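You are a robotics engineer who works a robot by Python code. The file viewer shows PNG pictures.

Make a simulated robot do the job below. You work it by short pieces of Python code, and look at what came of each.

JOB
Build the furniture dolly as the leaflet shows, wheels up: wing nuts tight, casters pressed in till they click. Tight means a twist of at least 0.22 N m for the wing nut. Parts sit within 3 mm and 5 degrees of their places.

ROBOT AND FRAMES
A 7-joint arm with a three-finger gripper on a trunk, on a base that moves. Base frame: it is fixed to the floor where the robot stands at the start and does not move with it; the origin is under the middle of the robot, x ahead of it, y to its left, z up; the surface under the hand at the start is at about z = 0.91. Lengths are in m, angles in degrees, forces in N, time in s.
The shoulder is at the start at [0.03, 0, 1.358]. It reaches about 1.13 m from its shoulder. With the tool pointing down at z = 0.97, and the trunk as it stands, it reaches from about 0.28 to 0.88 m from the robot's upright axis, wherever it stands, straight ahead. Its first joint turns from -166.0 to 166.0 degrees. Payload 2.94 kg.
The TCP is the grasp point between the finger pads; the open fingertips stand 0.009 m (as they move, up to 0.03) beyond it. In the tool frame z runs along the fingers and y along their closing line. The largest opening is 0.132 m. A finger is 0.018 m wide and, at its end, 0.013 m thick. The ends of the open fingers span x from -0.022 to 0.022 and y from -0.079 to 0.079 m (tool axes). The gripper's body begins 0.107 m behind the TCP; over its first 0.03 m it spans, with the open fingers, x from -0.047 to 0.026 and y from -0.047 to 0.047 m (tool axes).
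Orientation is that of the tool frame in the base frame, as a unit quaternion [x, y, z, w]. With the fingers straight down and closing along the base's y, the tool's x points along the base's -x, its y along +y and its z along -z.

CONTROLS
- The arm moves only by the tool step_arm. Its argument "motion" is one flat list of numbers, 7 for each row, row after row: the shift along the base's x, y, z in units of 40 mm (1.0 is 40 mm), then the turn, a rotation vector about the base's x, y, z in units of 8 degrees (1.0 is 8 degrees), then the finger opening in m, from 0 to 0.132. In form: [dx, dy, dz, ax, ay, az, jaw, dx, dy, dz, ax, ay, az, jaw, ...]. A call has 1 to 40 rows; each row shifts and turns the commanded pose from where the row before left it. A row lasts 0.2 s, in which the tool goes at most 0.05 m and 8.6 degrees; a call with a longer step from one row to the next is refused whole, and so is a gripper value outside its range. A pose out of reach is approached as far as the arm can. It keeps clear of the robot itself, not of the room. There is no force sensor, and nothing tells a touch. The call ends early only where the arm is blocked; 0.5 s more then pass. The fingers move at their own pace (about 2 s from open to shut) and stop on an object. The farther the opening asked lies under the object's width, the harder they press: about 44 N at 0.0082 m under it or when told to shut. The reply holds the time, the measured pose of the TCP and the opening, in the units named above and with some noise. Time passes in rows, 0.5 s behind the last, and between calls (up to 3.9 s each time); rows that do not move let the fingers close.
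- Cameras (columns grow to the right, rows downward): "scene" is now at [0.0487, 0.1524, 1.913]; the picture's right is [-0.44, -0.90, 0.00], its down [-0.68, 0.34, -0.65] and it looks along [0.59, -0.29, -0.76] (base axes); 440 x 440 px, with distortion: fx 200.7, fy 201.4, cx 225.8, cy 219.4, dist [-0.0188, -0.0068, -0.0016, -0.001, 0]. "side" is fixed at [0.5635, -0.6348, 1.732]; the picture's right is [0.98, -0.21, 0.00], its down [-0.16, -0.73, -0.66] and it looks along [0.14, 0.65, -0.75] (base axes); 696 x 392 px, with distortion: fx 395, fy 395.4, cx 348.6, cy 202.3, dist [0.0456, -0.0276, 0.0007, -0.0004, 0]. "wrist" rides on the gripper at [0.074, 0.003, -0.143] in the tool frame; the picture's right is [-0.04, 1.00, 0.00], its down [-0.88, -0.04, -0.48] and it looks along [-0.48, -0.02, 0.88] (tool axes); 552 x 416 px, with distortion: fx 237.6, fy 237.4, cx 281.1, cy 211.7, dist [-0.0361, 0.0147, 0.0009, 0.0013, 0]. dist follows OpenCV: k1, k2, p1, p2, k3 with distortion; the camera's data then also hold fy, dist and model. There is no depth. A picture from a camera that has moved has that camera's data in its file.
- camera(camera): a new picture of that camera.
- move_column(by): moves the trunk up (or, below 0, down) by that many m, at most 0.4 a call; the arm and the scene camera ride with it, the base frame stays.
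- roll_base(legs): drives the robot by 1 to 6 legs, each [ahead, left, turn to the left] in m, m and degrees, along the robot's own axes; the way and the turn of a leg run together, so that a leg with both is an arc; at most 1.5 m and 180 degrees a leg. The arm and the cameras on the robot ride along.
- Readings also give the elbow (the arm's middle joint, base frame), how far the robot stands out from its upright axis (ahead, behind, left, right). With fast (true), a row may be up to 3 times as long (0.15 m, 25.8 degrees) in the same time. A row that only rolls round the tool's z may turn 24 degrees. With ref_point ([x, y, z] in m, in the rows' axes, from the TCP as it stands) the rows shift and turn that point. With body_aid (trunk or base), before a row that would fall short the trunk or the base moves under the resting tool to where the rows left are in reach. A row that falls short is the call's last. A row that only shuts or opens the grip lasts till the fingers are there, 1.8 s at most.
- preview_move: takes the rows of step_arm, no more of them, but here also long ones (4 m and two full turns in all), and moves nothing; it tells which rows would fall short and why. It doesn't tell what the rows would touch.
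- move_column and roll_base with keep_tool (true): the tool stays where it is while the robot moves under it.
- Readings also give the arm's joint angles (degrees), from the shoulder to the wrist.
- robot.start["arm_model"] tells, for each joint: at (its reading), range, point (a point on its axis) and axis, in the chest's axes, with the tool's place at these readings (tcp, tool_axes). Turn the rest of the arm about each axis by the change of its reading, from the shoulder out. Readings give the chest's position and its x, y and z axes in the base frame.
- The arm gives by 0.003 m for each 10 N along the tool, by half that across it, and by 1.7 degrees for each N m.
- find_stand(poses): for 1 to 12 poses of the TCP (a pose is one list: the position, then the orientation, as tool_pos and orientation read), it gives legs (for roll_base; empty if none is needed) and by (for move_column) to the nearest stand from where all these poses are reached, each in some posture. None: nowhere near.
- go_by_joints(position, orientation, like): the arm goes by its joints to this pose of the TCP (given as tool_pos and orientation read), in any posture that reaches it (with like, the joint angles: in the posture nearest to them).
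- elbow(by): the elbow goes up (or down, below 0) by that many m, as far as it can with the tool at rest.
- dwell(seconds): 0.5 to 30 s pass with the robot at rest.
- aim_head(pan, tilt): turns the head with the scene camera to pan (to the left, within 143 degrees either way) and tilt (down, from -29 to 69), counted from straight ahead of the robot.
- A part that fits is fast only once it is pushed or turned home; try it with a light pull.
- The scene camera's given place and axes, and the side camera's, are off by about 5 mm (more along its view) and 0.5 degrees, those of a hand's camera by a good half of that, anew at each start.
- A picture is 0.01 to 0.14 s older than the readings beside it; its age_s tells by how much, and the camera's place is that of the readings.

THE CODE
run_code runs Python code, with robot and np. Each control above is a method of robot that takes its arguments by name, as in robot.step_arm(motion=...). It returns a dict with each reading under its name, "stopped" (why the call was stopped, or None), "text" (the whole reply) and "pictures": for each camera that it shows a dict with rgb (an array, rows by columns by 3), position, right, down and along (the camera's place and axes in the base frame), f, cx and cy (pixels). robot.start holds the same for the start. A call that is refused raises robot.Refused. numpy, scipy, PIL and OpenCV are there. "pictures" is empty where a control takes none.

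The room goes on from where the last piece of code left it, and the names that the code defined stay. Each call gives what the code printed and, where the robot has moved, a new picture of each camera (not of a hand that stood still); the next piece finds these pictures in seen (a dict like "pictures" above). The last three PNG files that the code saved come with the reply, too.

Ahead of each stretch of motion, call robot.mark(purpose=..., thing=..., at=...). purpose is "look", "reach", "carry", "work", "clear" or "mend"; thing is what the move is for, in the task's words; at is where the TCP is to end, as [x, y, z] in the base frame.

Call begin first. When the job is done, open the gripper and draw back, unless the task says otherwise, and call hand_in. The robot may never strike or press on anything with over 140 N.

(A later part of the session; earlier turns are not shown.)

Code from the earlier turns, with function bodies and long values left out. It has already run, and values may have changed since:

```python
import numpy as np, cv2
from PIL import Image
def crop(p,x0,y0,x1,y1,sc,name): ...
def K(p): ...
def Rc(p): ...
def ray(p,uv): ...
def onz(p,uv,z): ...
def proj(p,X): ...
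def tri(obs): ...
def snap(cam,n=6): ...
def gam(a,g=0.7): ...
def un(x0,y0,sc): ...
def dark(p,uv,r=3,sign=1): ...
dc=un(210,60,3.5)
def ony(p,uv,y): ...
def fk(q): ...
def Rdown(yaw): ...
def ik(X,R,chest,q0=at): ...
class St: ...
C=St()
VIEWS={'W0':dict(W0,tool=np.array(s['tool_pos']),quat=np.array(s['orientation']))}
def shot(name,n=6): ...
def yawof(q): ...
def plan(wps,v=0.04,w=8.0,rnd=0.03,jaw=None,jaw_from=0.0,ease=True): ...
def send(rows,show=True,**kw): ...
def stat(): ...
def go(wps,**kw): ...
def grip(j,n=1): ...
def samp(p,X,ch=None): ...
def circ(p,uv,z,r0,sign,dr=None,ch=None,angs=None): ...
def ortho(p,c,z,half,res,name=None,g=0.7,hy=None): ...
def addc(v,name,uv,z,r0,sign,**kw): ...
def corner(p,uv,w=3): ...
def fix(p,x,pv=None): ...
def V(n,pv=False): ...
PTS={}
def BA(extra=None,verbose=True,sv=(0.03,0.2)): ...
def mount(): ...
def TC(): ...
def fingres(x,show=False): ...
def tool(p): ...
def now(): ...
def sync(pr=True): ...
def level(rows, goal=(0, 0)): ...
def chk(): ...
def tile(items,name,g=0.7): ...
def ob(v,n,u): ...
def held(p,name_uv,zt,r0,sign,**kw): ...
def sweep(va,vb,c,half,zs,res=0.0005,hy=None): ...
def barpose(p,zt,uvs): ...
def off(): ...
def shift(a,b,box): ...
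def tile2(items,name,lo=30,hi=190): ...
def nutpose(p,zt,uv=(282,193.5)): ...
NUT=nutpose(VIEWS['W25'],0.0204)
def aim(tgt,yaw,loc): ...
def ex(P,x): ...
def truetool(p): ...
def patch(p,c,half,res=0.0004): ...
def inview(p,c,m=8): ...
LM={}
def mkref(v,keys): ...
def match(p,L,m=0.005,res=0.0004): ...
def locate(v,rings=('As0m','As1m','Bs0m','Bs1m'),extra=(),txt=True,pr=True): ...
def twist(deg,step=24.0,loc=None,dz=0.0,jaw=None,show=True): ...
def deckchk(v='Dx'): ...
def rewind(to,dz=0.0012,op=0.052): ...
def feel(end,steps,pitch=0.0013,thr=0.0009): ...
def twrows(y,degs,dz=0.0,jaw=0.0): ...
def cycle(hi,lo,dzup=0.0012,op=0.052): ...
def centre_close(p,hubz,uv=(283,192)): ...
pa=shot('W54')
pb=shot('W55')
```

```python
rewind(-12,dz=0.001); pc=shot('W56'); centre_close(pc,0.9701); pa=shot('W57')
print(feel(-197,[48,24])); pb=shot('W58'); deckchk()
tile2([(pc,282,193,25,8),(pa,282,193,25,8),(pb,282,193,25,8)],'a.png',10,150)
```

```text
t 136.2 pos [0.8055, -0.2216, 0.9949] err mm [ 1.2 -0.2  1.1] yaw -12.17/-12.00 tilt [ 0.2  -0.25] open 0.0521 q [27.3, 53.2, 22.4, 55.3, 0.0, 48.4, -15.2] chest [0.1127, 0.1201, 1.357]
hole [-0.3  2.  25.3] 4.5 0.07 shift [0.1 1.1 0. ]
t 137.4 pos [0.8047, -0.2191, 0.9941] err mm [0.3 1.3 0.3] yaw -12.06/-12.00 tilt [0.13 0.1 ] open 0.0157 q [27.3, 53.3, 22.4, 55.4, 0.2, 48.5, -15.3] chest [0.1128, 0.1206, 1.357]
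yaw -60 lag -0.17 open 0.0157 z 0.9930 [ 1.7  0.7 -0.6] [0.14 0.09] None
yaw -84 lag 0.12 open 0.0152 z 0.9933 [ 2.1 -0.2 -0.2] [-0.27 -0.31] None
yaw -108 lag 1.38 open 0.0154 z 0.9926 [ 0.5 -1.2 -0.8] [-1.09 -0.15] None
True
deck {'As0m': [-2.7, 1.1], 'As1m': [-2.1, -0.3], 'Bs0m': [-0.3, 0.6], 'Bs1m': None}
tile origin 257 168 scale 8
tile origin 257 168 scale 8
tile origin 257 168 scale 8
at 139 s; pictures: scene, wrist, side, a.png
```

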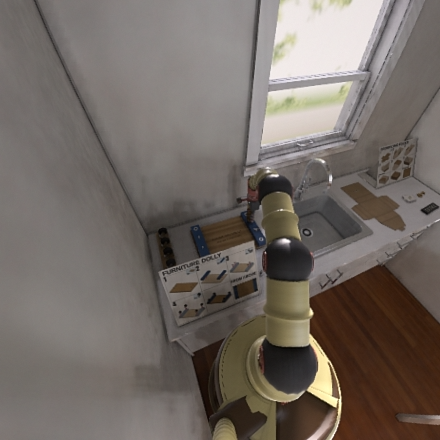

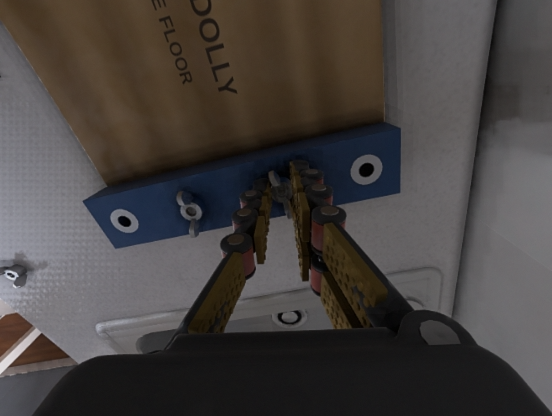

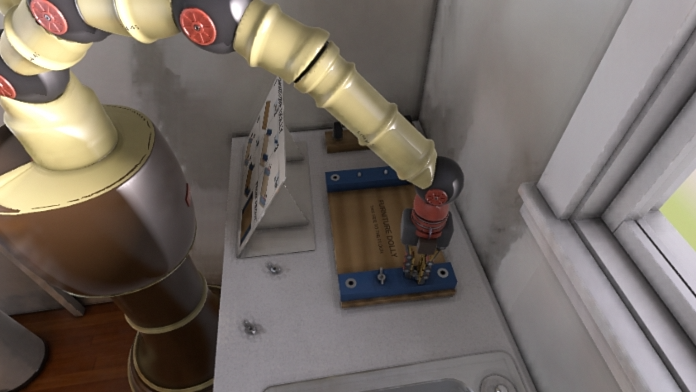

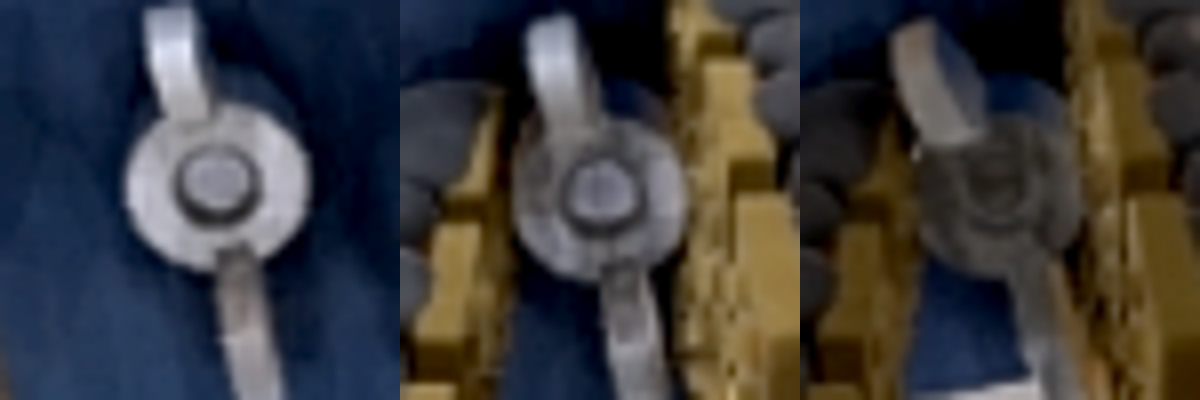

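```python
x,y,z=C.p
robot.mark(purpose='clear',thing='second wing nut',at=[x,y,1.03])
grip(0.033,1); p=shot('W59')
n=PTS['n1']; yn=-55.2
tx,ty=aim(n,yn,NUT)
robot.mark(purpose='reach',thing='third wing nut',at=[tx,ty,0.942])
go([(x,y,1.04,C.yaw),(tx+0.03,ty,1.025,yn),(tx,ty,0.985,yn),(tx,ty,0.9435,yn)],v=0.04,rnd=0.025)
chk(); p=shot('W60')
tile2([(VIEWS['W59'],282,190,35,8),(p,282,190,35,8)],'a.png',20,190)
print('want hub at',((proj(TC(),[NUT[0],NUT[1],now()[0][2]-0.9215])[0]+.5-(247,155))*8-.5).round(0)+[560,0])
DK=['As0m','As1m','Bs0m','Bs1m','tA0','tA1','tB0','tB1']
PTS0={k:PTS[k].copy() for k in DK}; LM0={k:L['c'].copy() for k,L in LM.items()}
def rings(v):
    D=V(v); out={}
    for k in DK[:4]:
        try:
            u,rr,e,c=circ(D,proj(D,PTS[k])[0],PTS[k][2],0.012,-1,ch=[1,0,0])
            if e<0.35 and abs(rr-.012)<.001: out[k]=c[:2]
        except Exception: pass
    return out
BASE=rings('D3'); print({k:((c-PTS[k][:2])*1000).round(1) for k,c in BASE.items()})
def deckupd(v='Dx'):
    VIEWS[v]=snap('side',8); cur=rings(v); ks=[k for k in cur if k in BASE]
    A=np.array([BASE[k] for k in ks]);B=np.array([cur[k] for k in ks]); a,b=A.mean(0),B.mean(0)
    H=(A-a).T@(B-b); th=np.arctan2(H[0,1]-H[1,0],H[0,0]+H[1,1]); R2=np.array([[np.cos(th),-np.sin(th)],[np.sin(th),np.cos(th)]])
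    f=lambda X:np.r_[R2@(X[:2]-a)+b,X[2]]
    print('deck',ks,'turn %.2f'%np.degrees(th),'shift',((b-a)*1000).round(1),'res',(((A-a)@R2.T+b-B)*1000).round(1).tolist())
    for k in DK: PTS[k]=f(PTS0[k])
    for k in LM0: LM[k]['c']=f(LM0[k])
deckupd(); print(PTS['tB0'],PTS['tB1'])
```

```text
t 140.8 pos [0.8034, -0.2187, 0.9952] err mm [-0.8  0.3  1.8] yaw -108.23/-108.00 tilt [-0.39  0.14] open 0.0322 q [27.2, 53.3, 22.3, 55.3, 0.0, 49.1, 81.1] chest [0.1133, 0.1203, 1.3582]
t 143.8 pos [0.437, -0.2436, 0.946] err mm [1.3 0.3 2.5] yaw -55.28/-55.20 tilt [-0.26 -0.25] open 0.0322 q [50.4, 24.3, 45.3, 94.4, -0.9, 15.9, 5.9] chest [0.1078, 0.1201, 1.3575]
true [ 0.4365 -0.2433  0.9448] off mm [0.8 0.6 1.3] yaw -55.40 (-0.20) tilt [-0.24 -0.17]
tile origin 247 155 scale 8
tile origin 247 155 scale 8
want hub at [845. 300.]
{'As0m': array([0.1, 0.4]), 'As1m': array([0.5, 0.4]), 'Bs0m': array([-0.1,  0.5]), 'Bs1m': array([0.2, 0.5])}
deck ['As0m', 'As1m', 'Bs0m', 'Bs1m'] turn -0.43 shift [-1.6 -0.3] res [[0.2, -0.1], [-0.2, -0.2], [-0.1, 0.2], [0.0, 0.1]]
[0.7604264  0.11521959 0.96840382] [0.83401782 0.10882044 0.96832427]
at 144 s; pictures: scene, wrist, side, a.png
```

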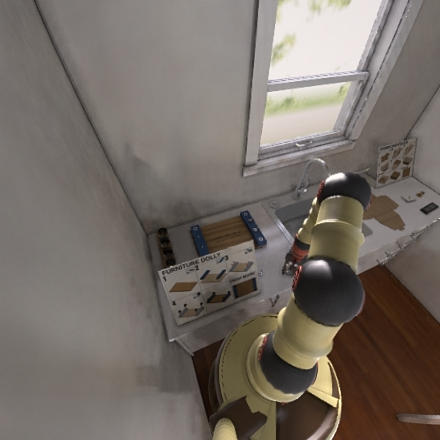

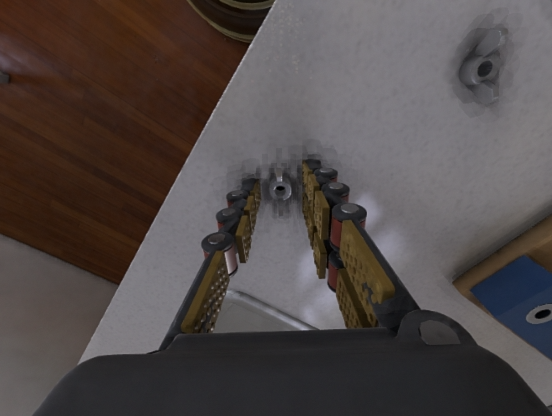

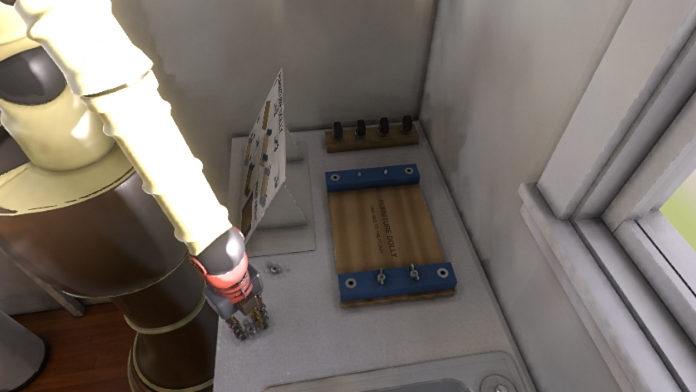

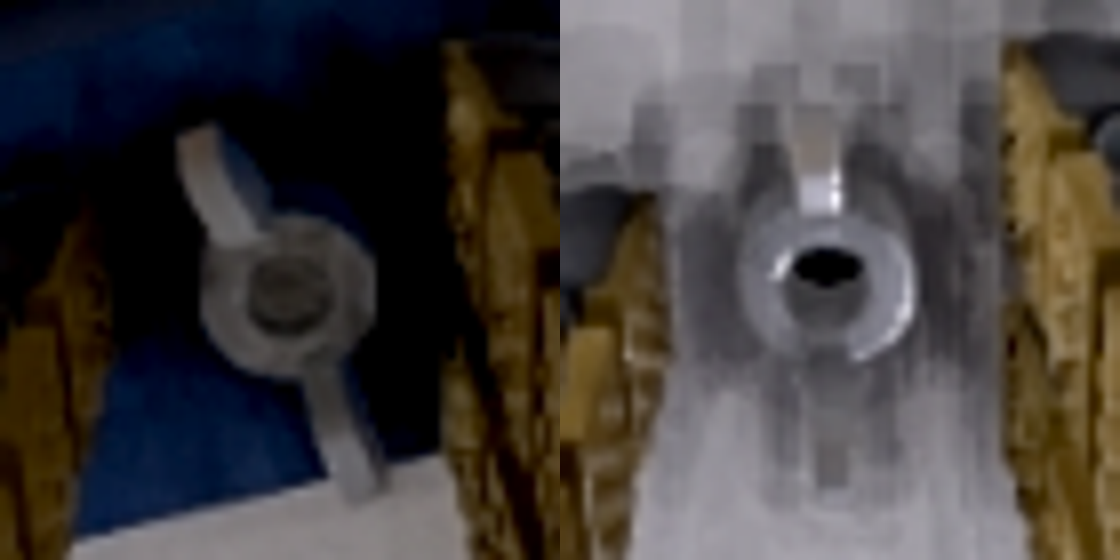

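```python
d=Rdown(C.yaw)@np.array([0.0009,-0.001,0])
send([[d[0]/.04,d[1]/.04,-0.0025/.04,0,0,0,0.0],[0,0,0,0,0,0,0.0]]); chk(); pa=shot('W61'); zt=now()[0][2]-0.9215; print(zt)
N3=nutpose(pa,zt,uv=(282,192))
assert 0.013<C.last['opening']<0.018
YS=135
tx,ty=aim(PTS['tB0'],YS,NUT)
robot.mark(purpose='carry',thing='third wing nut to the near stud of the second bar',at=[tx,ty,0.998])
x,y,z=C.p
go([(x,y,0.99,C.yaw+6),(x+0.07,y+0.005,1.035,-25),(0.70,-0.19,1.04,35),(tx,ty-0.012,1.035,YS-2),(tx,ty,1.0085,YS)],v=0.04,w=8.4,rnd=0.05)
chk(); p=shot('W62'); t,R=locate('W62'); X=t+R@(N3+[0,0,0.0105]); print(((PTS['tB0']-X)*1000).round(1))
tile2([(pa,282,190,35,8),(p,282,190,35,8)],'a.png',10,150)
u=proj(V('W62',True),PTS['tB1'])[0]; tile2([(p,u[0],u[1],10,20)],'b.png',10,150); print(((u+.5-(u-10).astype(int))*20-.5).round(0))
```

```text
t 144.5 pos [0.4345, -0.2433, 0.9424] err mm [0.2 0.4 1.4] yaw -55.28/-55.20 tilt [-0.31 -0.1 ] open 0.0162 q [50.6, 24.5, 45.5, 94.3, -0.9, 15.6, 5.8] chest [0.1075, 0.1202, 1.3575]
true [ 0.4354 -0.2433  0.9419] off mm [1.  0.5 0.9] yaw -55.43 (-0.23) tilt [-0.38 -0.09]
0.020423176349620098
nut hole [-0.82  0.11 20.42] 3.91 0.2
t 150.2 pos [0.7618, 0.1183, 1.0084] err mm [ 0.5  2.7 -0.1] yaw 134.82/135.00 tilt [-0.04  0.51] open 0.016 q [0.7, 34.4, 31.9, 78.3, 0.8, 35.2, -136.1] chest [0.1124, 0.1241, 1.3581]
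true [0.7606 0.1194 1.0101] off mm [-0.8  3.8  1.6] yaw 134.65 (-0.35) tilt [-0.12  0.53]
W62 fix [-0.02 -0.03 -0.08  1.04 -1.19  0.06] {'Bs1m': [0.0, -0.1], 'txt3': [-0.1, 0.8]} tool [0.7617 0.1182 1.0101] off [0.4 2.6 1.6] tilt [-0.09  0.51]
[ -0.6  -3.8 -10.8]
tile origin 247 155 scale 8
tile origin 247 155 scale 8
tile origin 204 100 scale 20
[229. 214.]
at 150 s; pictures: scene, wrist, side, a.png, b.png
```

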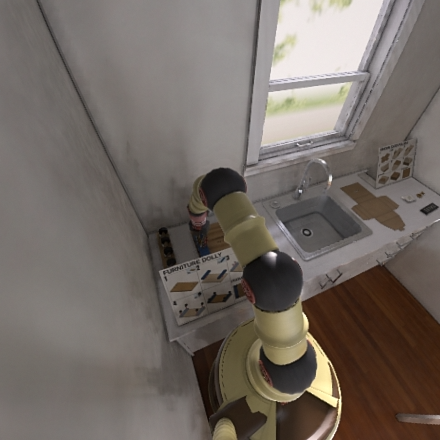

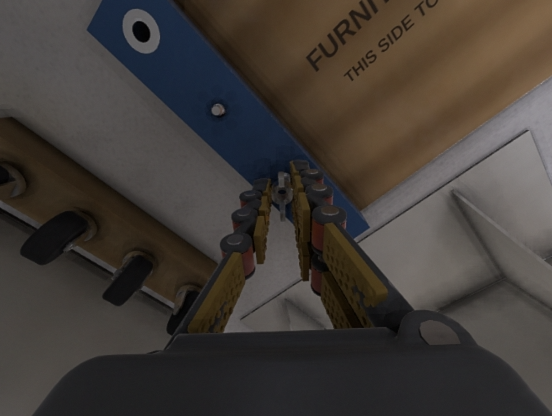

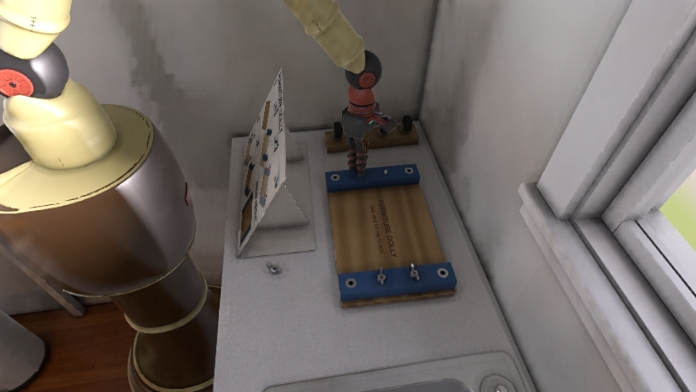

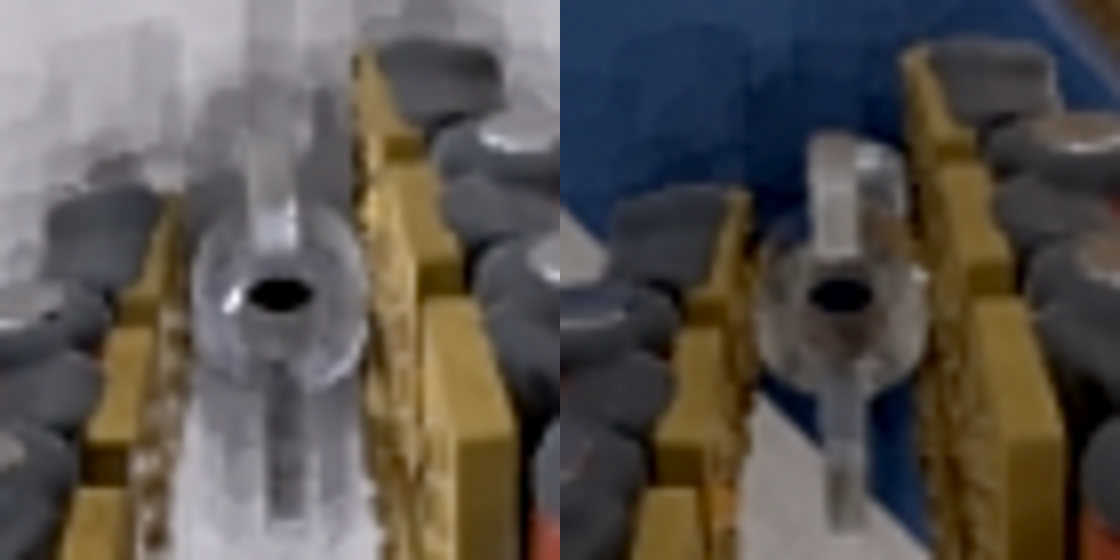

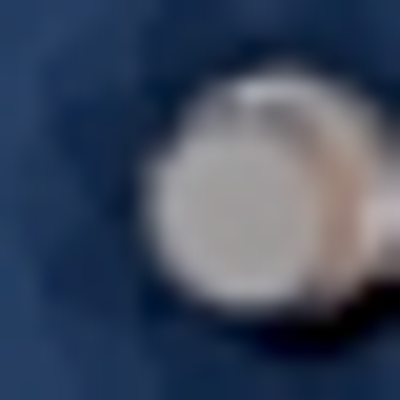

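```python
N3=onz(TC(),un(247,155,8)(282,318),0.0204); print(N3)
x,y,z=C.p
go([(x-0.0005,y-0.0033,z-0.007,C.yaw)],v=0.005); chk(); p=shot('W63')
t,R=locate('W63'); X=t+R@(N3+[0,0,0.0105]); print(((PTS['tB0']-X)*1000).round(1))
tile2([(VIEWS['W48'],282,192,15,20),(p,282,192,15,20)],'b.png',5,130)
```

```text
[-0.00094308  0.0005619   0.0204    ]
t 151.6 pos [0.7632, 0.1144, 1.0008] err mm [ 2.4  2.1 -0.7] yaw 134.82/135.00 tilt [-0.14  0.56] open 0.016 q [1.2, 35.2, 32.0, 77.8, 0.9, 34.7, -136.5] chest [0.1132, 0.1239, 1.3581]
true [0.7618 0.1138 1.0016] off mm [1.  1.5 0.1] yaw 134.73 (-0.27) tilt [-0.07  0.41]
W63 fix [ 0.02 -0.03 -0.09  1.09 -0.05  0.05] {'Bs1m': [-0.0, -0.1], 'txt3': [-0.2, 1.2]} tool [0.7631 0.1139 1.0017] off [2.2 1.6 0.2] tilt [-0.04  0.43]
[-1.6  0.8 -2.4]
tile origin 267 177 scale 20
tile origin 267 177 scale 20
at 152 s; pictures: scene, wrist, side, b.png
```

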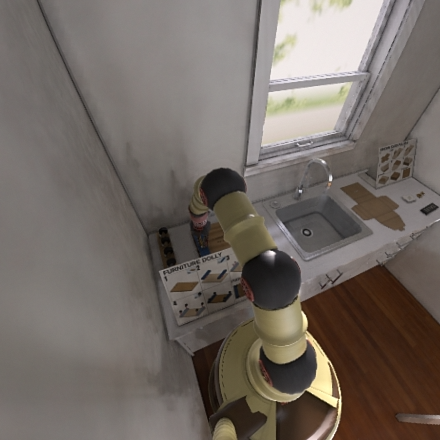

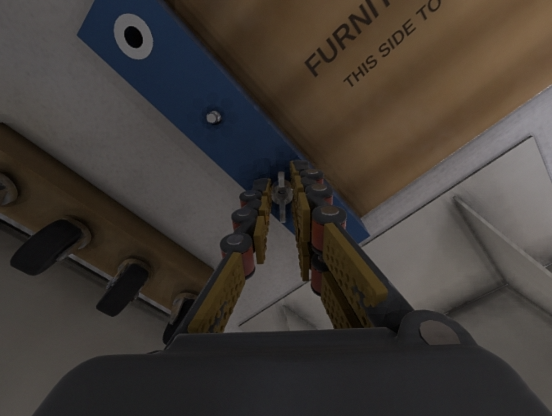

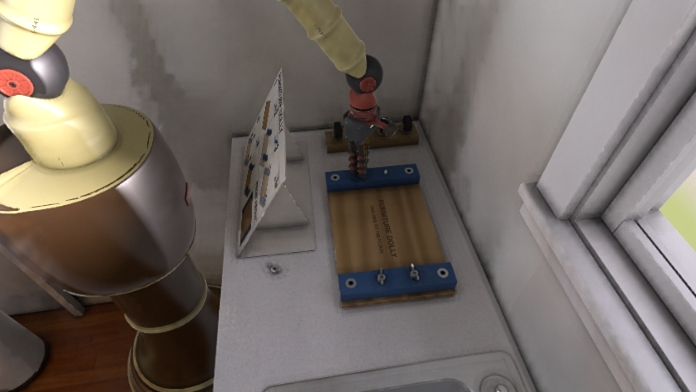

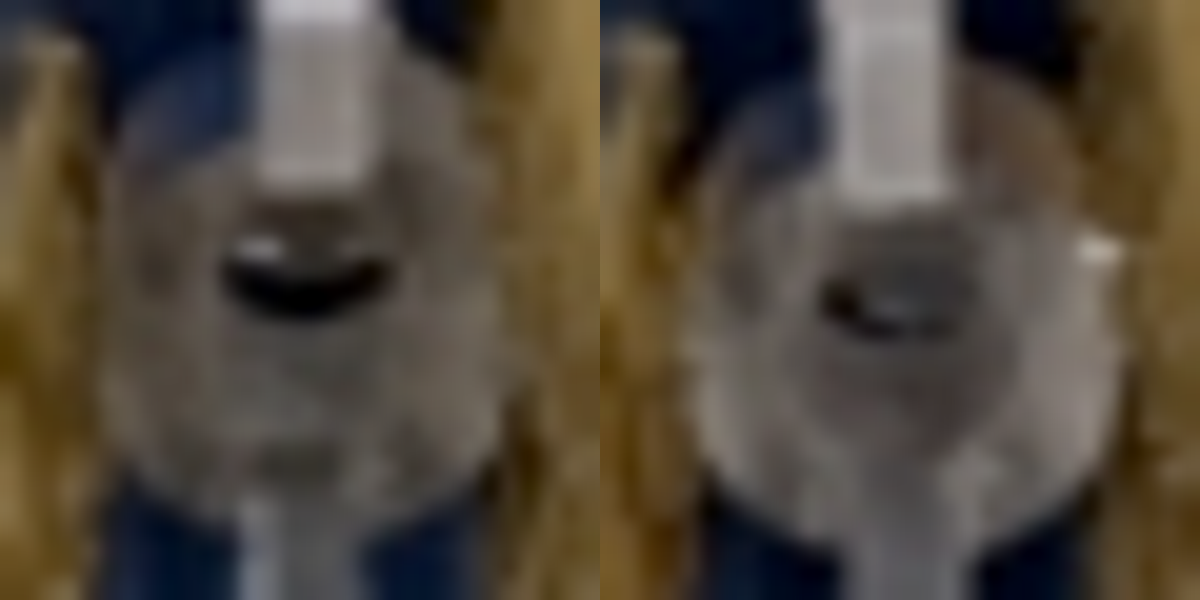

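```python
x,y,z=C.p
send([[-0.0012/.04,0.0005/.04,-0.0008/.04,0,0,0,0],[0,0,-0.0025/.04,0,0,0,0],[0,0,-0.0029/.04,0,0,0,0]]); chk(); p=shot('W64')
t,R=locate('W64'); X=t+R@(N3+[0,0,0.0105]); print(((PTS['tB0']-X)*1000).round(1))
tile2([(VIEWS['W49'],282,192,15,20),(p,282,192,15,20)],'b.png',5,130)
```

```text
t 152.5 pos [0.7616, 0.1151, 0.9978] err mm [2.  2.3 2.5] yaw 134.82/135.00 tilt [-0.04  0.51] open 0.016 q [1.2, 35.5, 32.2, 77.8, 0.9, 34.3, -136.5] chest [0.1105, 0.1238, 1.3572]
true [0.7601 0.1133 0.9987] off mm [0.5 0.5 3.4] yaw 134.71 (-0.29) tilt [-0.13  0.44]
W64 fix [ 0.03 -0.04 -0.09  1.45  0.06 -0.44] {'Bs1m': [0.0, -0.1], 'txt3': [-0.6, 1.2]} tool [0.7617 0.1135 0.9983] off [2.1 0.7 3. ] tilt [-0.09  0.46]
[-0.2  1.2  1. ]
tile origin 267 177 scale 20
tile origin 267 177 scale 20
at 153 s; pictures: scene, wrist, side, b.png
```

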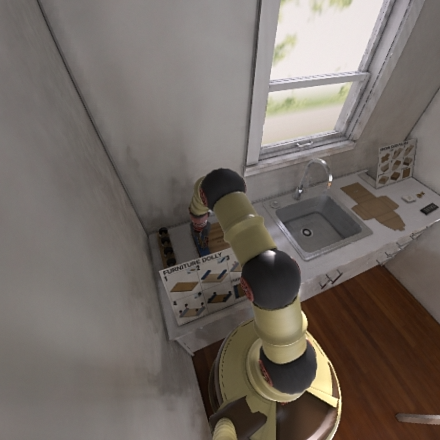

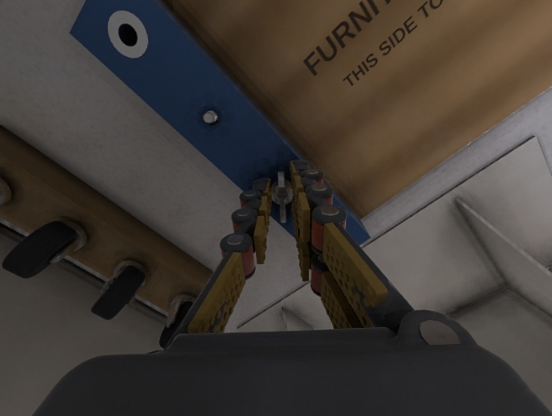

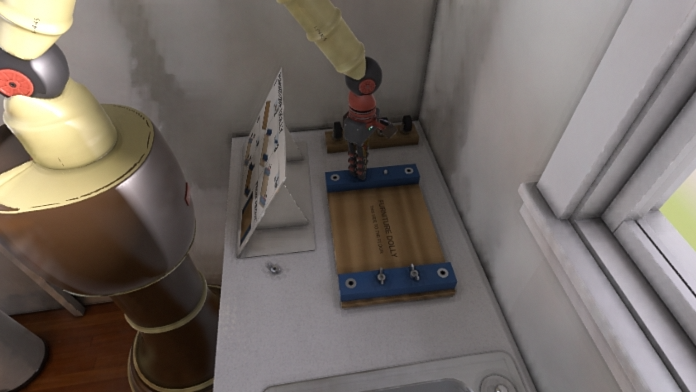

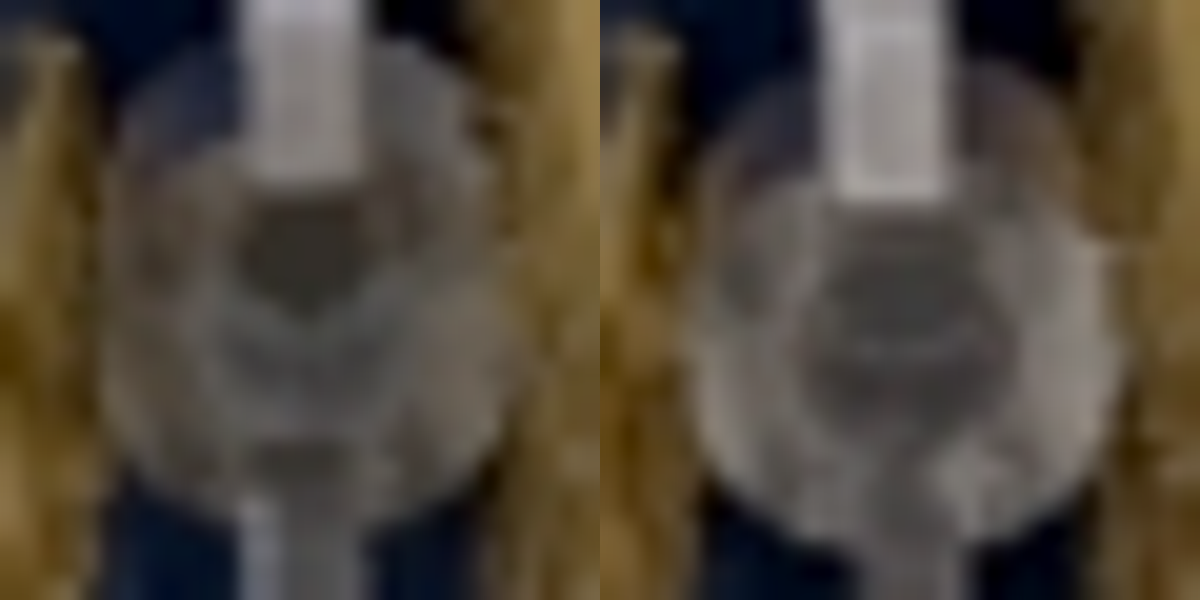

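```python
robot.mark(purpose='work',thing='third wing nut (screw it down)',at=[0.7604,0.1152,0.992])
keep=NUT.copy(); NUT=N3.copy()
send(twrows(C.yaw,[-10,-15,-18,-20]+[-(135+171-63)/11]*11,dz=-0.0008)); chk(); pa=shot('W65'); NUT=keep
tile2([(VIEWS['W64'],282,192,15,20),(pa,282,192,15,20)],'a.png',5,130)
rewind(169,dz=0.0); chk(); pc=shot('W66',10)
tile2([(VIEWS['W32'],282,195,15,20),(pc,282,195,15,20)],'b.png',10,130); deckupd()
```

```text
t 155.9 pos [0.7612, 0.1155, 0.9965] err mm [1.8 1.7 2. ] yaw -171.05/-171.00 tilt [-0.01  0.11] open 0.0154 q [1.0, 35.1, 32.8, 77.7, 0.7, 34.0, 169.5] chest [0.1118, 0.1256, 1.3565]
true [0.7597 0.1142 0.9968] off mm [0.3 0.4 2.3] yaw -170.97 (0.03) tilt [0.1  0.27]
tile origin 267 177 scale 20
tile origin 267 177 scale 20
t 160.4 pos [0.7605, 0.1155, 0.9957] err mm [0.8 1.9 1.2] yaw 169.09/169.00 tilt [-0.36 -0.2 ] open 0.0522 q [0.9, 35.3, 33.1, 77.2, -0.1, 34.5, -169.8] chest [0.1134, 0.1245, 1.3562]
true [0.7614 0.1137 0.9954] off mm [1.7 0.  0.9] yaw 169.09 (0.09) tilt [-0.3  -0.12]
tile origin 267 180 scale 20
tile origin 267 180 scale 20
deck ['As0m', 'As1m', 'Bs0m', 'Bs1m'] turn -0.38 shift [-1.7 -0.3] res [[0.2, -0.0], [-0.2, -0.2], [-0.2, 0.0], [0.2, 0.1]]
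at 160 s; pictures: scene, wrist, side, a.png, b.png
```

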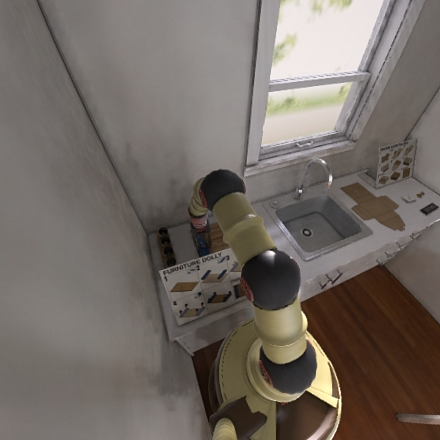

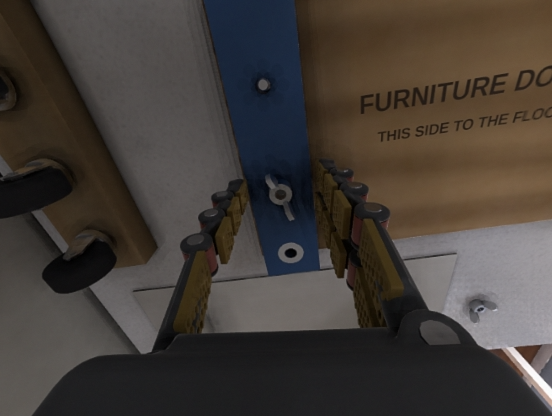

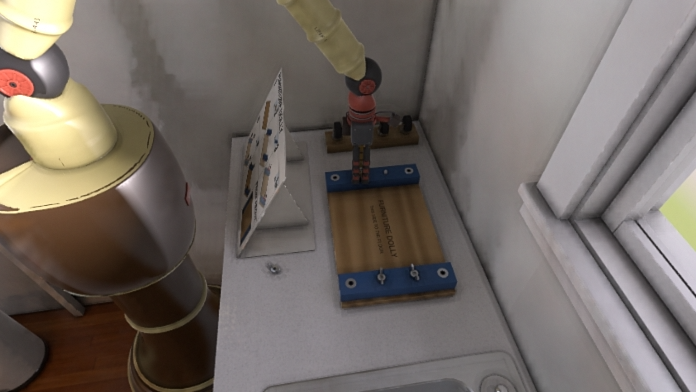

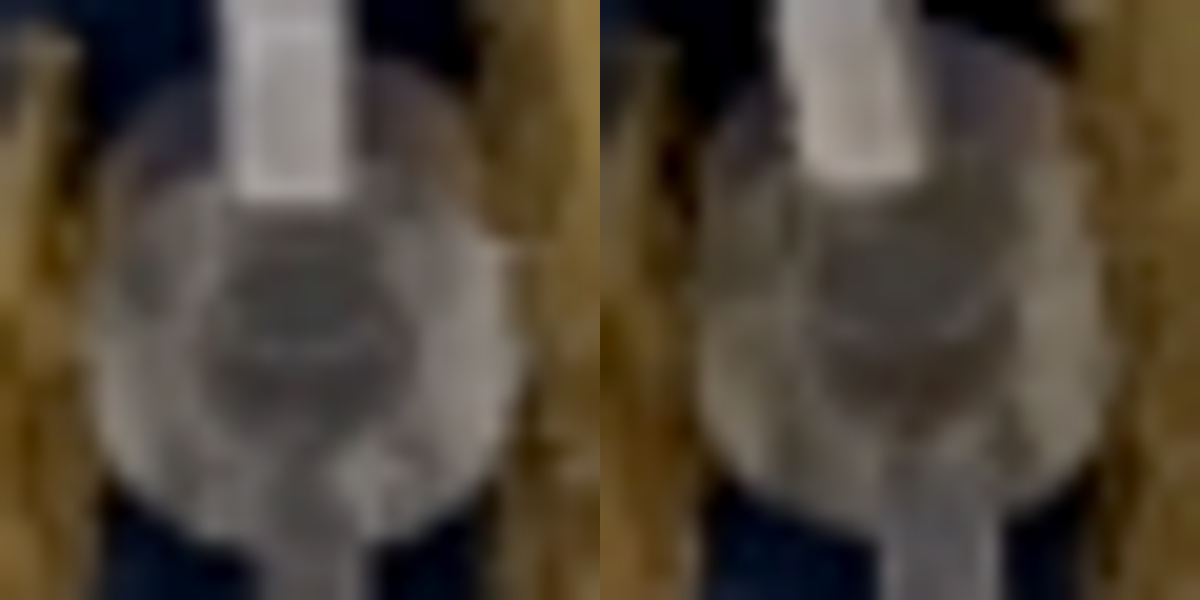

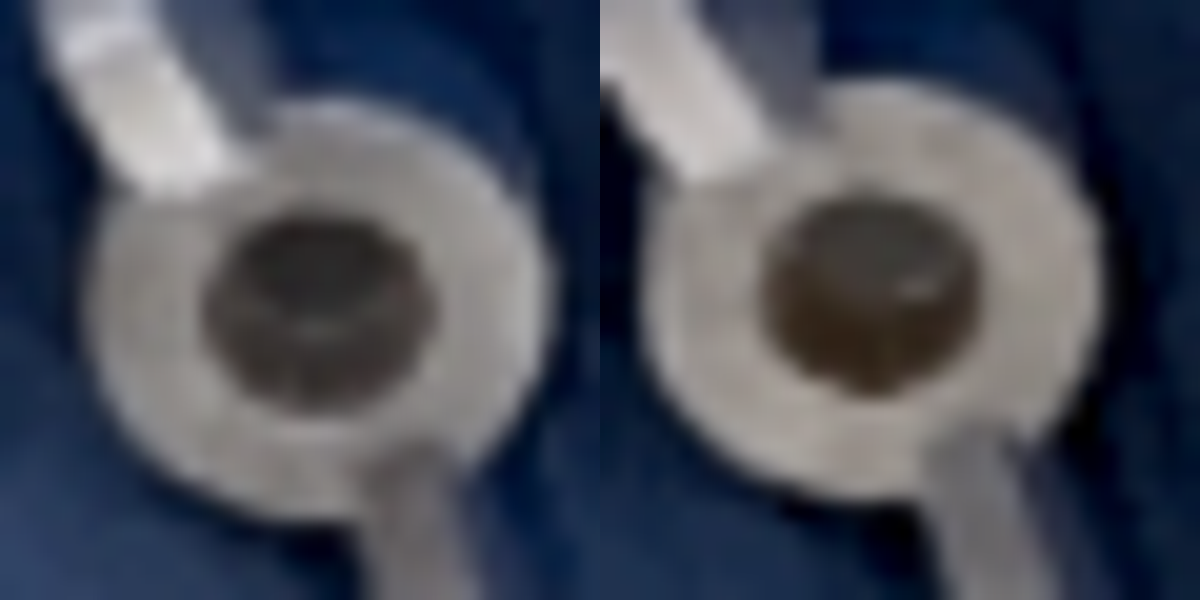

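```python
def stroke(p,hubz,lo):
    centre_close(p,hubz); o0=C.last['opening']
    m=int(np.ceil((C.yaw-lo)/24)); send(twrows(C.yaw,[(lo-C.yaw)/m]*m,-0.0012,0.0)); chk()
    t,y,tl=now(); y=y+360*round((C.yaw-y)/360)
    return C.last['opening']<0.0168 and y-C.yaw<0.8
ok=stroke(VIEWS['W66'],0.9745,-171)
if ok:
    rewind(169,dz=0.0006); pc=shot('W67',10)
    ok=stroke(pc,0.9733,-171)
if ok:
    rewind(169,dz=0.0008); pd=shot('W68',10)
    tile2([(VIEWS['W38'],282,192,15,13),(pc,282,192,15,13),(pd,282,192,15,13)],'b.png',5,130)
deckupd()
```

```text
hole [-1.4 -0.8 21.6] 4.2 0.06 shift [-0.7  1.8  0. ]
t 161.7 pos [0.7592, 0.1162, 0.9946] err mm [0.  1.  0.1] yaw 168.75/169.00 tilt [-0.46  0.04] open 0.0155 q [0.8, 35.2, 33.1, 77.2, 0.0, 34.5, -169.5] chest [0.1129, 0.124, 1.3562]
t 165.1 pos [0.759, 0.1161, 0.9941] err mm [0.1 0.8 0.8] yaw -171.28/-171.00 tilt [-0.47  0.08] open 0.0154 q [0.8, 35.1, 33.7, 76.8, 0.1, 34.4, 170.5] chest [0.1122, 0.123, 1.3572]
true [0.7593 0.1153 0.9937] off mm [0.4 0.  0.4] yaw -171.27 (-0.27) tilt [-0.31 -0.06]
t 169.6 pos [0.7602, 0.1148, 0.9941] err mm [ 1.  -0.4  0.2] yaw 169.10/169.00 tilt [-0.23  0.02] open 0.052 q [0.8, 35.0, 33.9, 76.7, 0.1, 34.4, -169.9] chest [0.1127, 0.1235, 1.3572]
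hole [-0.8  0.3 22.7] 4.3 0.06 shift [-0.3  0.7  0. ]
t 171.1 pos [0.7578, 0.1155, 0.9928] err mm [-1.1 -0.2 -1.1] yaw 168.86/169.00 tilt [-0.42  0.39] open 0.016 q [1.0, 35.0, 33.9, 76.8, 0.7, 34.4, -170.4] chest [0.1119, 0.1229, 1.3572]
t 174.6 pos [0.7578, 0.1162, 0.991] err mm [-0.8  0.3 -1.7] yaw -171.28/-171.00 tilt [-0.34 -0.03] open 0.016 q [0.8, 34.9, 34.3, 76.5, -0.1, 34.4, 170.8] chest [0.1113, 0.1238, 1.3566]
true [0.7579 0.1142 0.9922] off mm [-0.7 -1.7 -0.5] yaw -171.39 (-0.39) tilt [-0.29 -0.07]
t 179.0 pos [0.7582, 0.1161, 0.9932] err mm [-0.7  0.4 -0.3] yaw 168.98/169.00 tilt [-0.47 -0.07] open 0.052 q [0.8, 35.4, 33.0, 77.4, 0.0, 34.3, -169.7] chest [0.112, 0.1247, 1.3581]
tile origin 267 177 scale 13
tile origin 267 177 scale 13
tile origin 267 177 scale 13
deck ['As0m', 'As1m', 'Bs0m', 'Bs1m'] turn -0.30 shift [-2.  -0.5] res [[0.2, -0.1], [-0.2, -0.2], [-0.0, 0.2], [0.0, 0.2]]
at 179 s; pictures: scene, wrist, side, b.png
```

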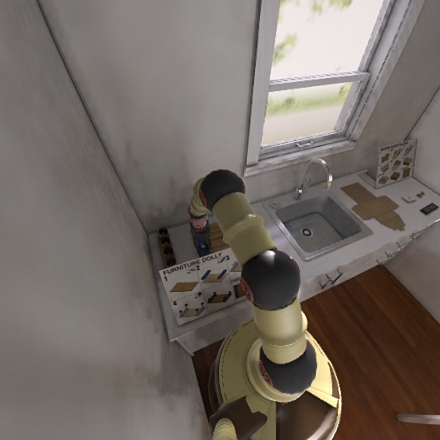

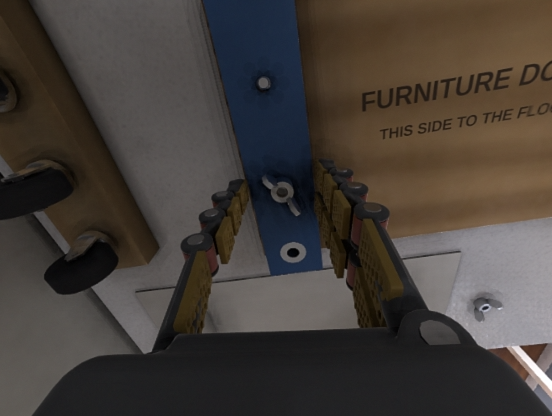

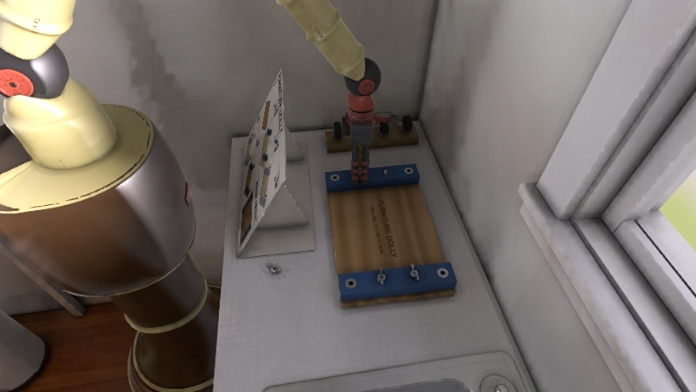

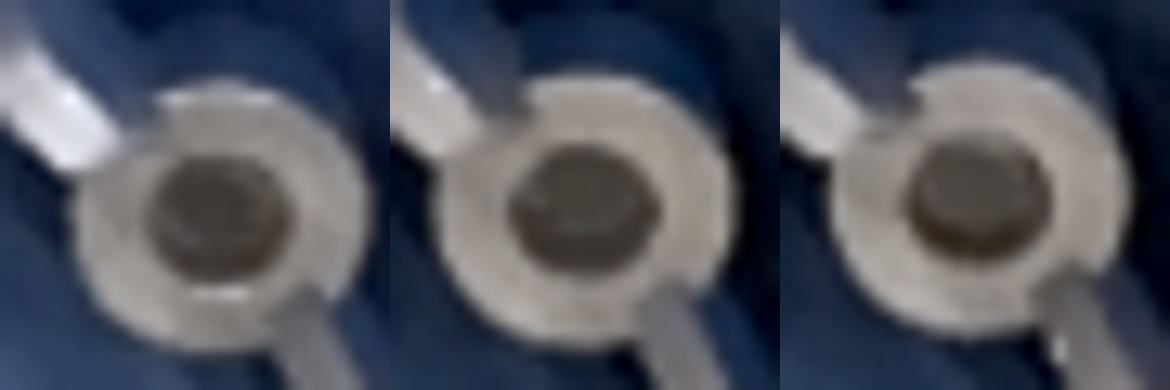

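```python
centre_close(VIEWS['W68'],0.9720)
tight=feel(-171,[264,76],thr=0.0013)
if not tight:
    rewind(12,dz=0.001); pc=shot('W69'); centre_close(pc,0.9706); pa=shot('W70')
    tight=feel(-171,[72,24],thr=0.0013)
print(tight); pb=shot('W71'); deckchk()
tile2([(pc,282,193,25,8),(pa,282,193,25,8),(pb,282,193,25,8)],'a.png',10,150)
```

```text
hole [ 0.5  0.6 21.4] 4.2 0.05 shift [0.9 0.1 0. ]
t 180.6 pos [0.758, 0.1161, 0.993] err mm [-1.7  0.3 -0.5] yaw 168.98/169.00 tilt [-0.46  0.04] open 0.0152 q [0.8, 35.5, 33.0, 77.3, 0.2, 34.3, -169.8] chest [0.1116, 0.1243, 1.3581]
yaw -95 lag -0.48 open 0.0152 z 0.9929 [ 0.8 -1.8  0.4] [-0.17 -0.26] None
yaw -171 lag -0.27 open 0.0152 z 0.9921 [-0.6 -0.3 -0.2] [-0.41  0.03] None
t 187.7 pos [0.7591, 0.1152, 0.9924] err mm [ 0.1  1.2 -0.9] yaw 11.93/12.00 tilt [ 0.38 -0.31] open 0.0521 q [0.7, 34.9, 33.7, 77.3, -0.4, 33.5, -12.1] chest [0.1119, 0.1241, 1.3583]
hole [ 0.3  0.1 22.3] 4.3 0.07 shift [-0.5 -0.9  0. ]
t 189.5 pos [0.7598, 0.1145, 0.992] err mm [ 1.2  1.2 -1.3] yaw 12.06/12.00 tilt [ 0.26 -0.32] open 0.0155 q [0.8, 35.0, 33.7, 77.3, -0.3, 33.6, -12.3] chest [0.1121, 0.124, 1.3583]
yaw -60 lag -0.09 open 0.0155 z 0.9926 [ 1.4  0.  -0.4] [-0.2  -0.28] None
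yaw -84 lag 0.22 open 0.0151 z 0.9924 [ 0.5 -0.9 -0.5] [-0.55 -0.22] None
yaw -108 lag 1.18 open 0.0158 z 0.9919 [ 1.6 -0.7 -1. ] [-0.94 -0.06] None
yaw -132 lag 1.58 open 0.0189 z 0.9926 [ 2.4 -2.  -0.2] [-0.63  0.2 ] None
True
deck {'As0m': [-0.1, 0.5], 'As1m': [0.7, 0.6], 'Bs0m': [0.0, 0.3], 'Bs1m': [0.3, 0.4]}
tile origin 257 168 scale 8
tile origin 257 168 scale 8
tile origin 257 168 scale 8
at 193 s; pictures: scene, wrist, side, a.png
```

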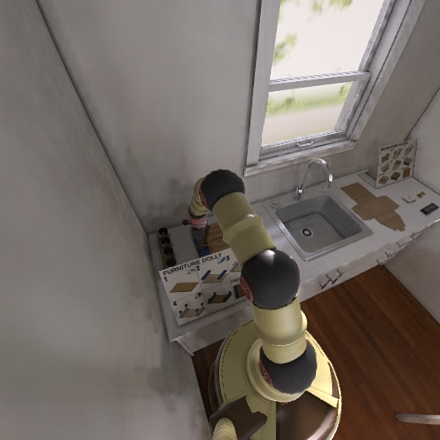

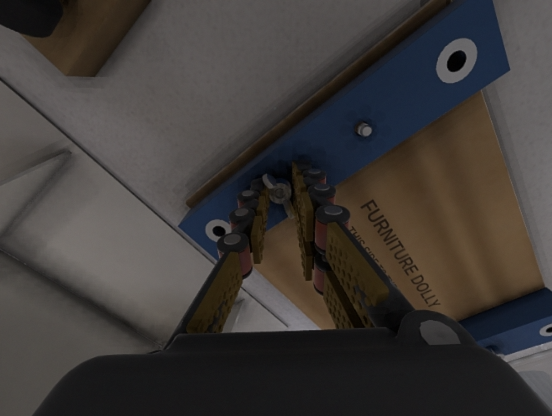

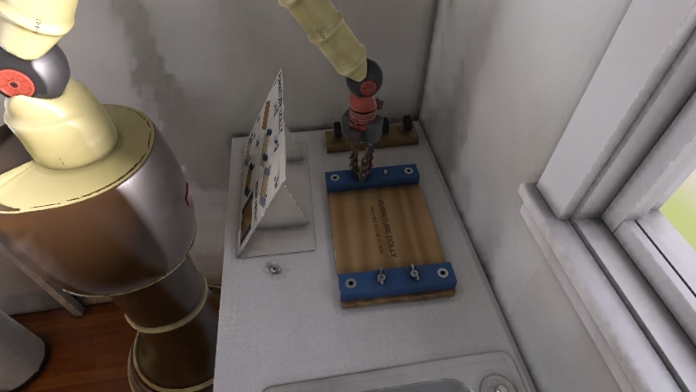

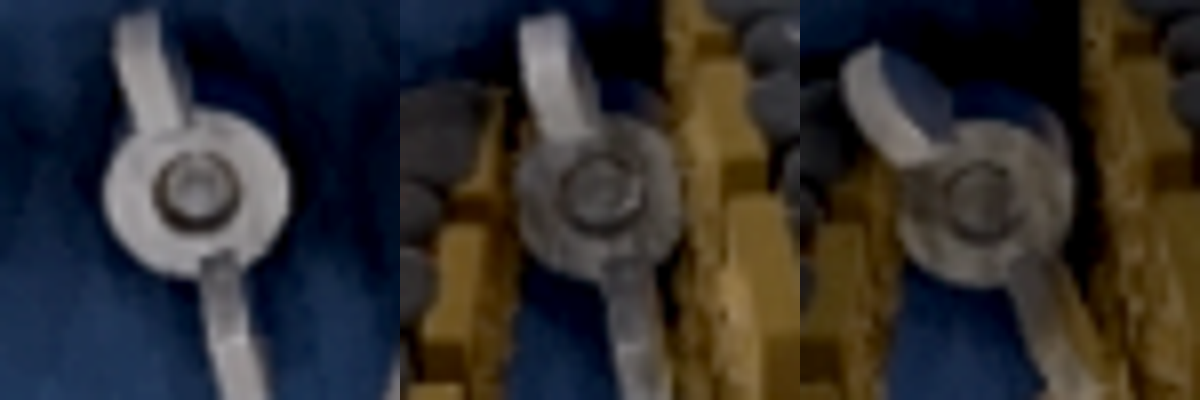

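```python
t,R=locate('W68'); P68=V('W68',True)
print('n2',onz(P68,(487,307.5),0.9215).round(4),PTS['n2'].round(4),'plate corner',onz(P68,(462,252),0.913).round(3),onz(P68,(136,291),0.913).round(3))
Dc=V('D0'); print('leaflet',[onz(Dc,dc(263,413),1.175).round(3),onz(Dc,dc(250,30),1.175).round(3),onz(Dc,dc(97,692),0.913).round(3)],tri([(V('W0',True),un(230,80,3.5)(636,60)),(Dc,dc(97,692))]))
def box(x0,x1,y0,y1,z0,z1,n=5): return np.array(np.meshgrid(np.linspace(x0,x1,n),np.linspace(y0,y1,n),np.linspace(z0,z1,n))).reshape(3,-1).T
def hand(op):
    o=op/2
    th=np.linspace(0,2*np.pi,16); cyl=np.array([[0.045*np.cos(a),0.045*np.sin(a),-z] for a in th for z in np.linspace(0.17,0.31,6)])
    return np.vstack([box(-.024,.024,o,o+.02,-.06,.03),box(-.012,.012,-o-.02,-o,-.06,.03),box(-.024,.024,.02,max(.047,o+.008),-.11,-.06),box(-.012,.012,-max(.047,o+.008),-.02,-.11,-.06),
        box(-.028,.028,-.047,.047,-.19,-.107),box(-.056,-.028,-.024,.024,-.17,-.1),box(.03,.095,-.016,.02,-.185,-.135),cyl])
u_,v_=np.meshgrid(np.linspace(0,1,85),np.linspace(0,1,60))
A0,A1,B0=np.array([0.413,-0.055,0.915]),np.array([0.560,-0.066,1.180]),np.array([0.032,0.417,0])
LEAF=(A0+u_[...,None]*B0+v_[...,None]*(A1-A0)).reshape(-1,3)
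from scipy.spatial import cKDTree
LT=cKDTree(LEAF)
def clear(rows,p=None,yaw=None):
    p=C.p.copy() if p is None else np.array(p); yaw=C.yaw if yaw is None else yaw; out=[]
    for r_ in rows:
        p=p+np.array(r_[:3])*.04; yaw+=r_[5]*8; H=hand(r_[6])@Rdown(yaw).T+p
        out.append(round(LT.query(H)[0].min()*1000))
    return out
yn=-41.7; n=PTS['n2']; g=n[:2]-0.027*Rdown(yn)[:2,1]; print(g)
x,y,z=C.p
C.jaw_keep=C.jaw; C.jaw=0.033
rows4=plan([(x,y,1.045,C.yaw),(0.735,-0.12,1.045,-100),(0.62,-0.23,1.04,-70),(0.485,-0.20,0.985,yn),(g[0],g[1],0.968,yn)],v=0.04,rnd=0.04,jaw=0.084,jaw_from=0.45)
C.jaw=C.jaw_keep
print(clear(rows4+[[0,0,-.3,0,0,0,.084]]*2))
```

```text
W68 fix [-0.15 -0.03 -0.33  0.18  0.09  0.65] {'Bs0m': [-0.4, -0.4], 'txt1': [3.0, 0.9], 'txt2': [0.3, 0.8], 'txt3': [0.3, 0.6]} tool [0.7585 0.1158 0.9933] off [0.2 0.7 0.5] tilt [-0.31 -0.18]
n2 [ 0.5033 -0.1095  0.9215] [ 0.4995 -0.1084  0.9166] plate corner [ 0.604 -0.07   0.913] [0.643 0.34  0.913]
leaflet [array([ 0.56 , -0.071,  1.175]), array([0.596, 0.338, 1.175]), array([ 0.415, -0.054,  0.913])] (array([ 0.41354736, -0.04761558,  0.90528347]), [0.0004, 0.0004])
[ 0.48150318 -0.12854979]
[130, 129, 128, 128, 127, 128, 132, 125, 110, 87, 70, 72, 62, 68, 88, 62, 29, 14, 14, 15]
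at 193 s; pictures: none, as the robot has not moved
```

```python
x,y,z=C.p
robot.mark(purpose='clear',thing='third wing nut',at=[x,y,1.045])
grip(0.034,1); p=shot('W72')
g=np.array([0.5003,-0.1086])-0.030*Rdown(yn)[:2,1]
rows4=plan([(x,y,1.045,C.yaw),(0.735,-0.12,1.045,-100),(0.62,-0.23,1.04,-70),(0.485,-0.20,0.985,yn),(g[0],g[1],0.968,yn)],v=0.04,rnd=0.04,jaw=0.09,jaw_from=0.45)
print(clear(rows4))
robot.mark(purpose='reach',thing='fourth wing nut',at=[g[0],g[1],0.942])
send(rows4); chk(); p=shot('W73')
Image.fromarray(gam(p['rgb'])).resize((1104,832),Image.BICUBIC).save('a.png')
deckupd(); crop(gam(VIEWS['Dx']['rgb']),190,130,340,310,6,'b.png')
```

```text
t 193.8 pos [0.7597, 0.1171, 0.9926] err mm [ 1.4  2.  -0.2] yaw -132.46/-132.00 tilt [-0.26  0.01] open 0.0333 q [0.8, 35.7, 32.7, 77.7, 0.1, 33.8, 131.6] chest [0.113, 0.1241, 1.3569]
[130, 129, 128, 128, 127, 128, 132, 126, 111, 88, 70, 73, 62, 68, 87, 62, 29, 14]
t 198.6 pos [0.4835, -0.1323, 0.9669] err mm [ 3.2 -1.3 -1.1] yaw -41.94/-41.70 tilt [-0.25 -0.02] open 0.0896 q [36.2, 18.5, 46.0, 102.1, -0.2, 13.3, 6.0] chest [0.1092, 0.121, 1.3574]
true [ 0.4827 -0.1308  0.9665] off mm [ 2.4  0.2 -1.5] yaw -42.03 (-0.33) tilt [-0.19  0.09]
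deck ['As0m', 'As1m', 'Bs0m', 'Bs1m'] turn -0.32 shift [-2.  -0.4] res [[0.3, -0.0], [-0.2, -0.3], [-0.1, 0.2], [0.0, 0.1]]
at 199 s; pictures: scene, wrist, side, a.png, b.png
```

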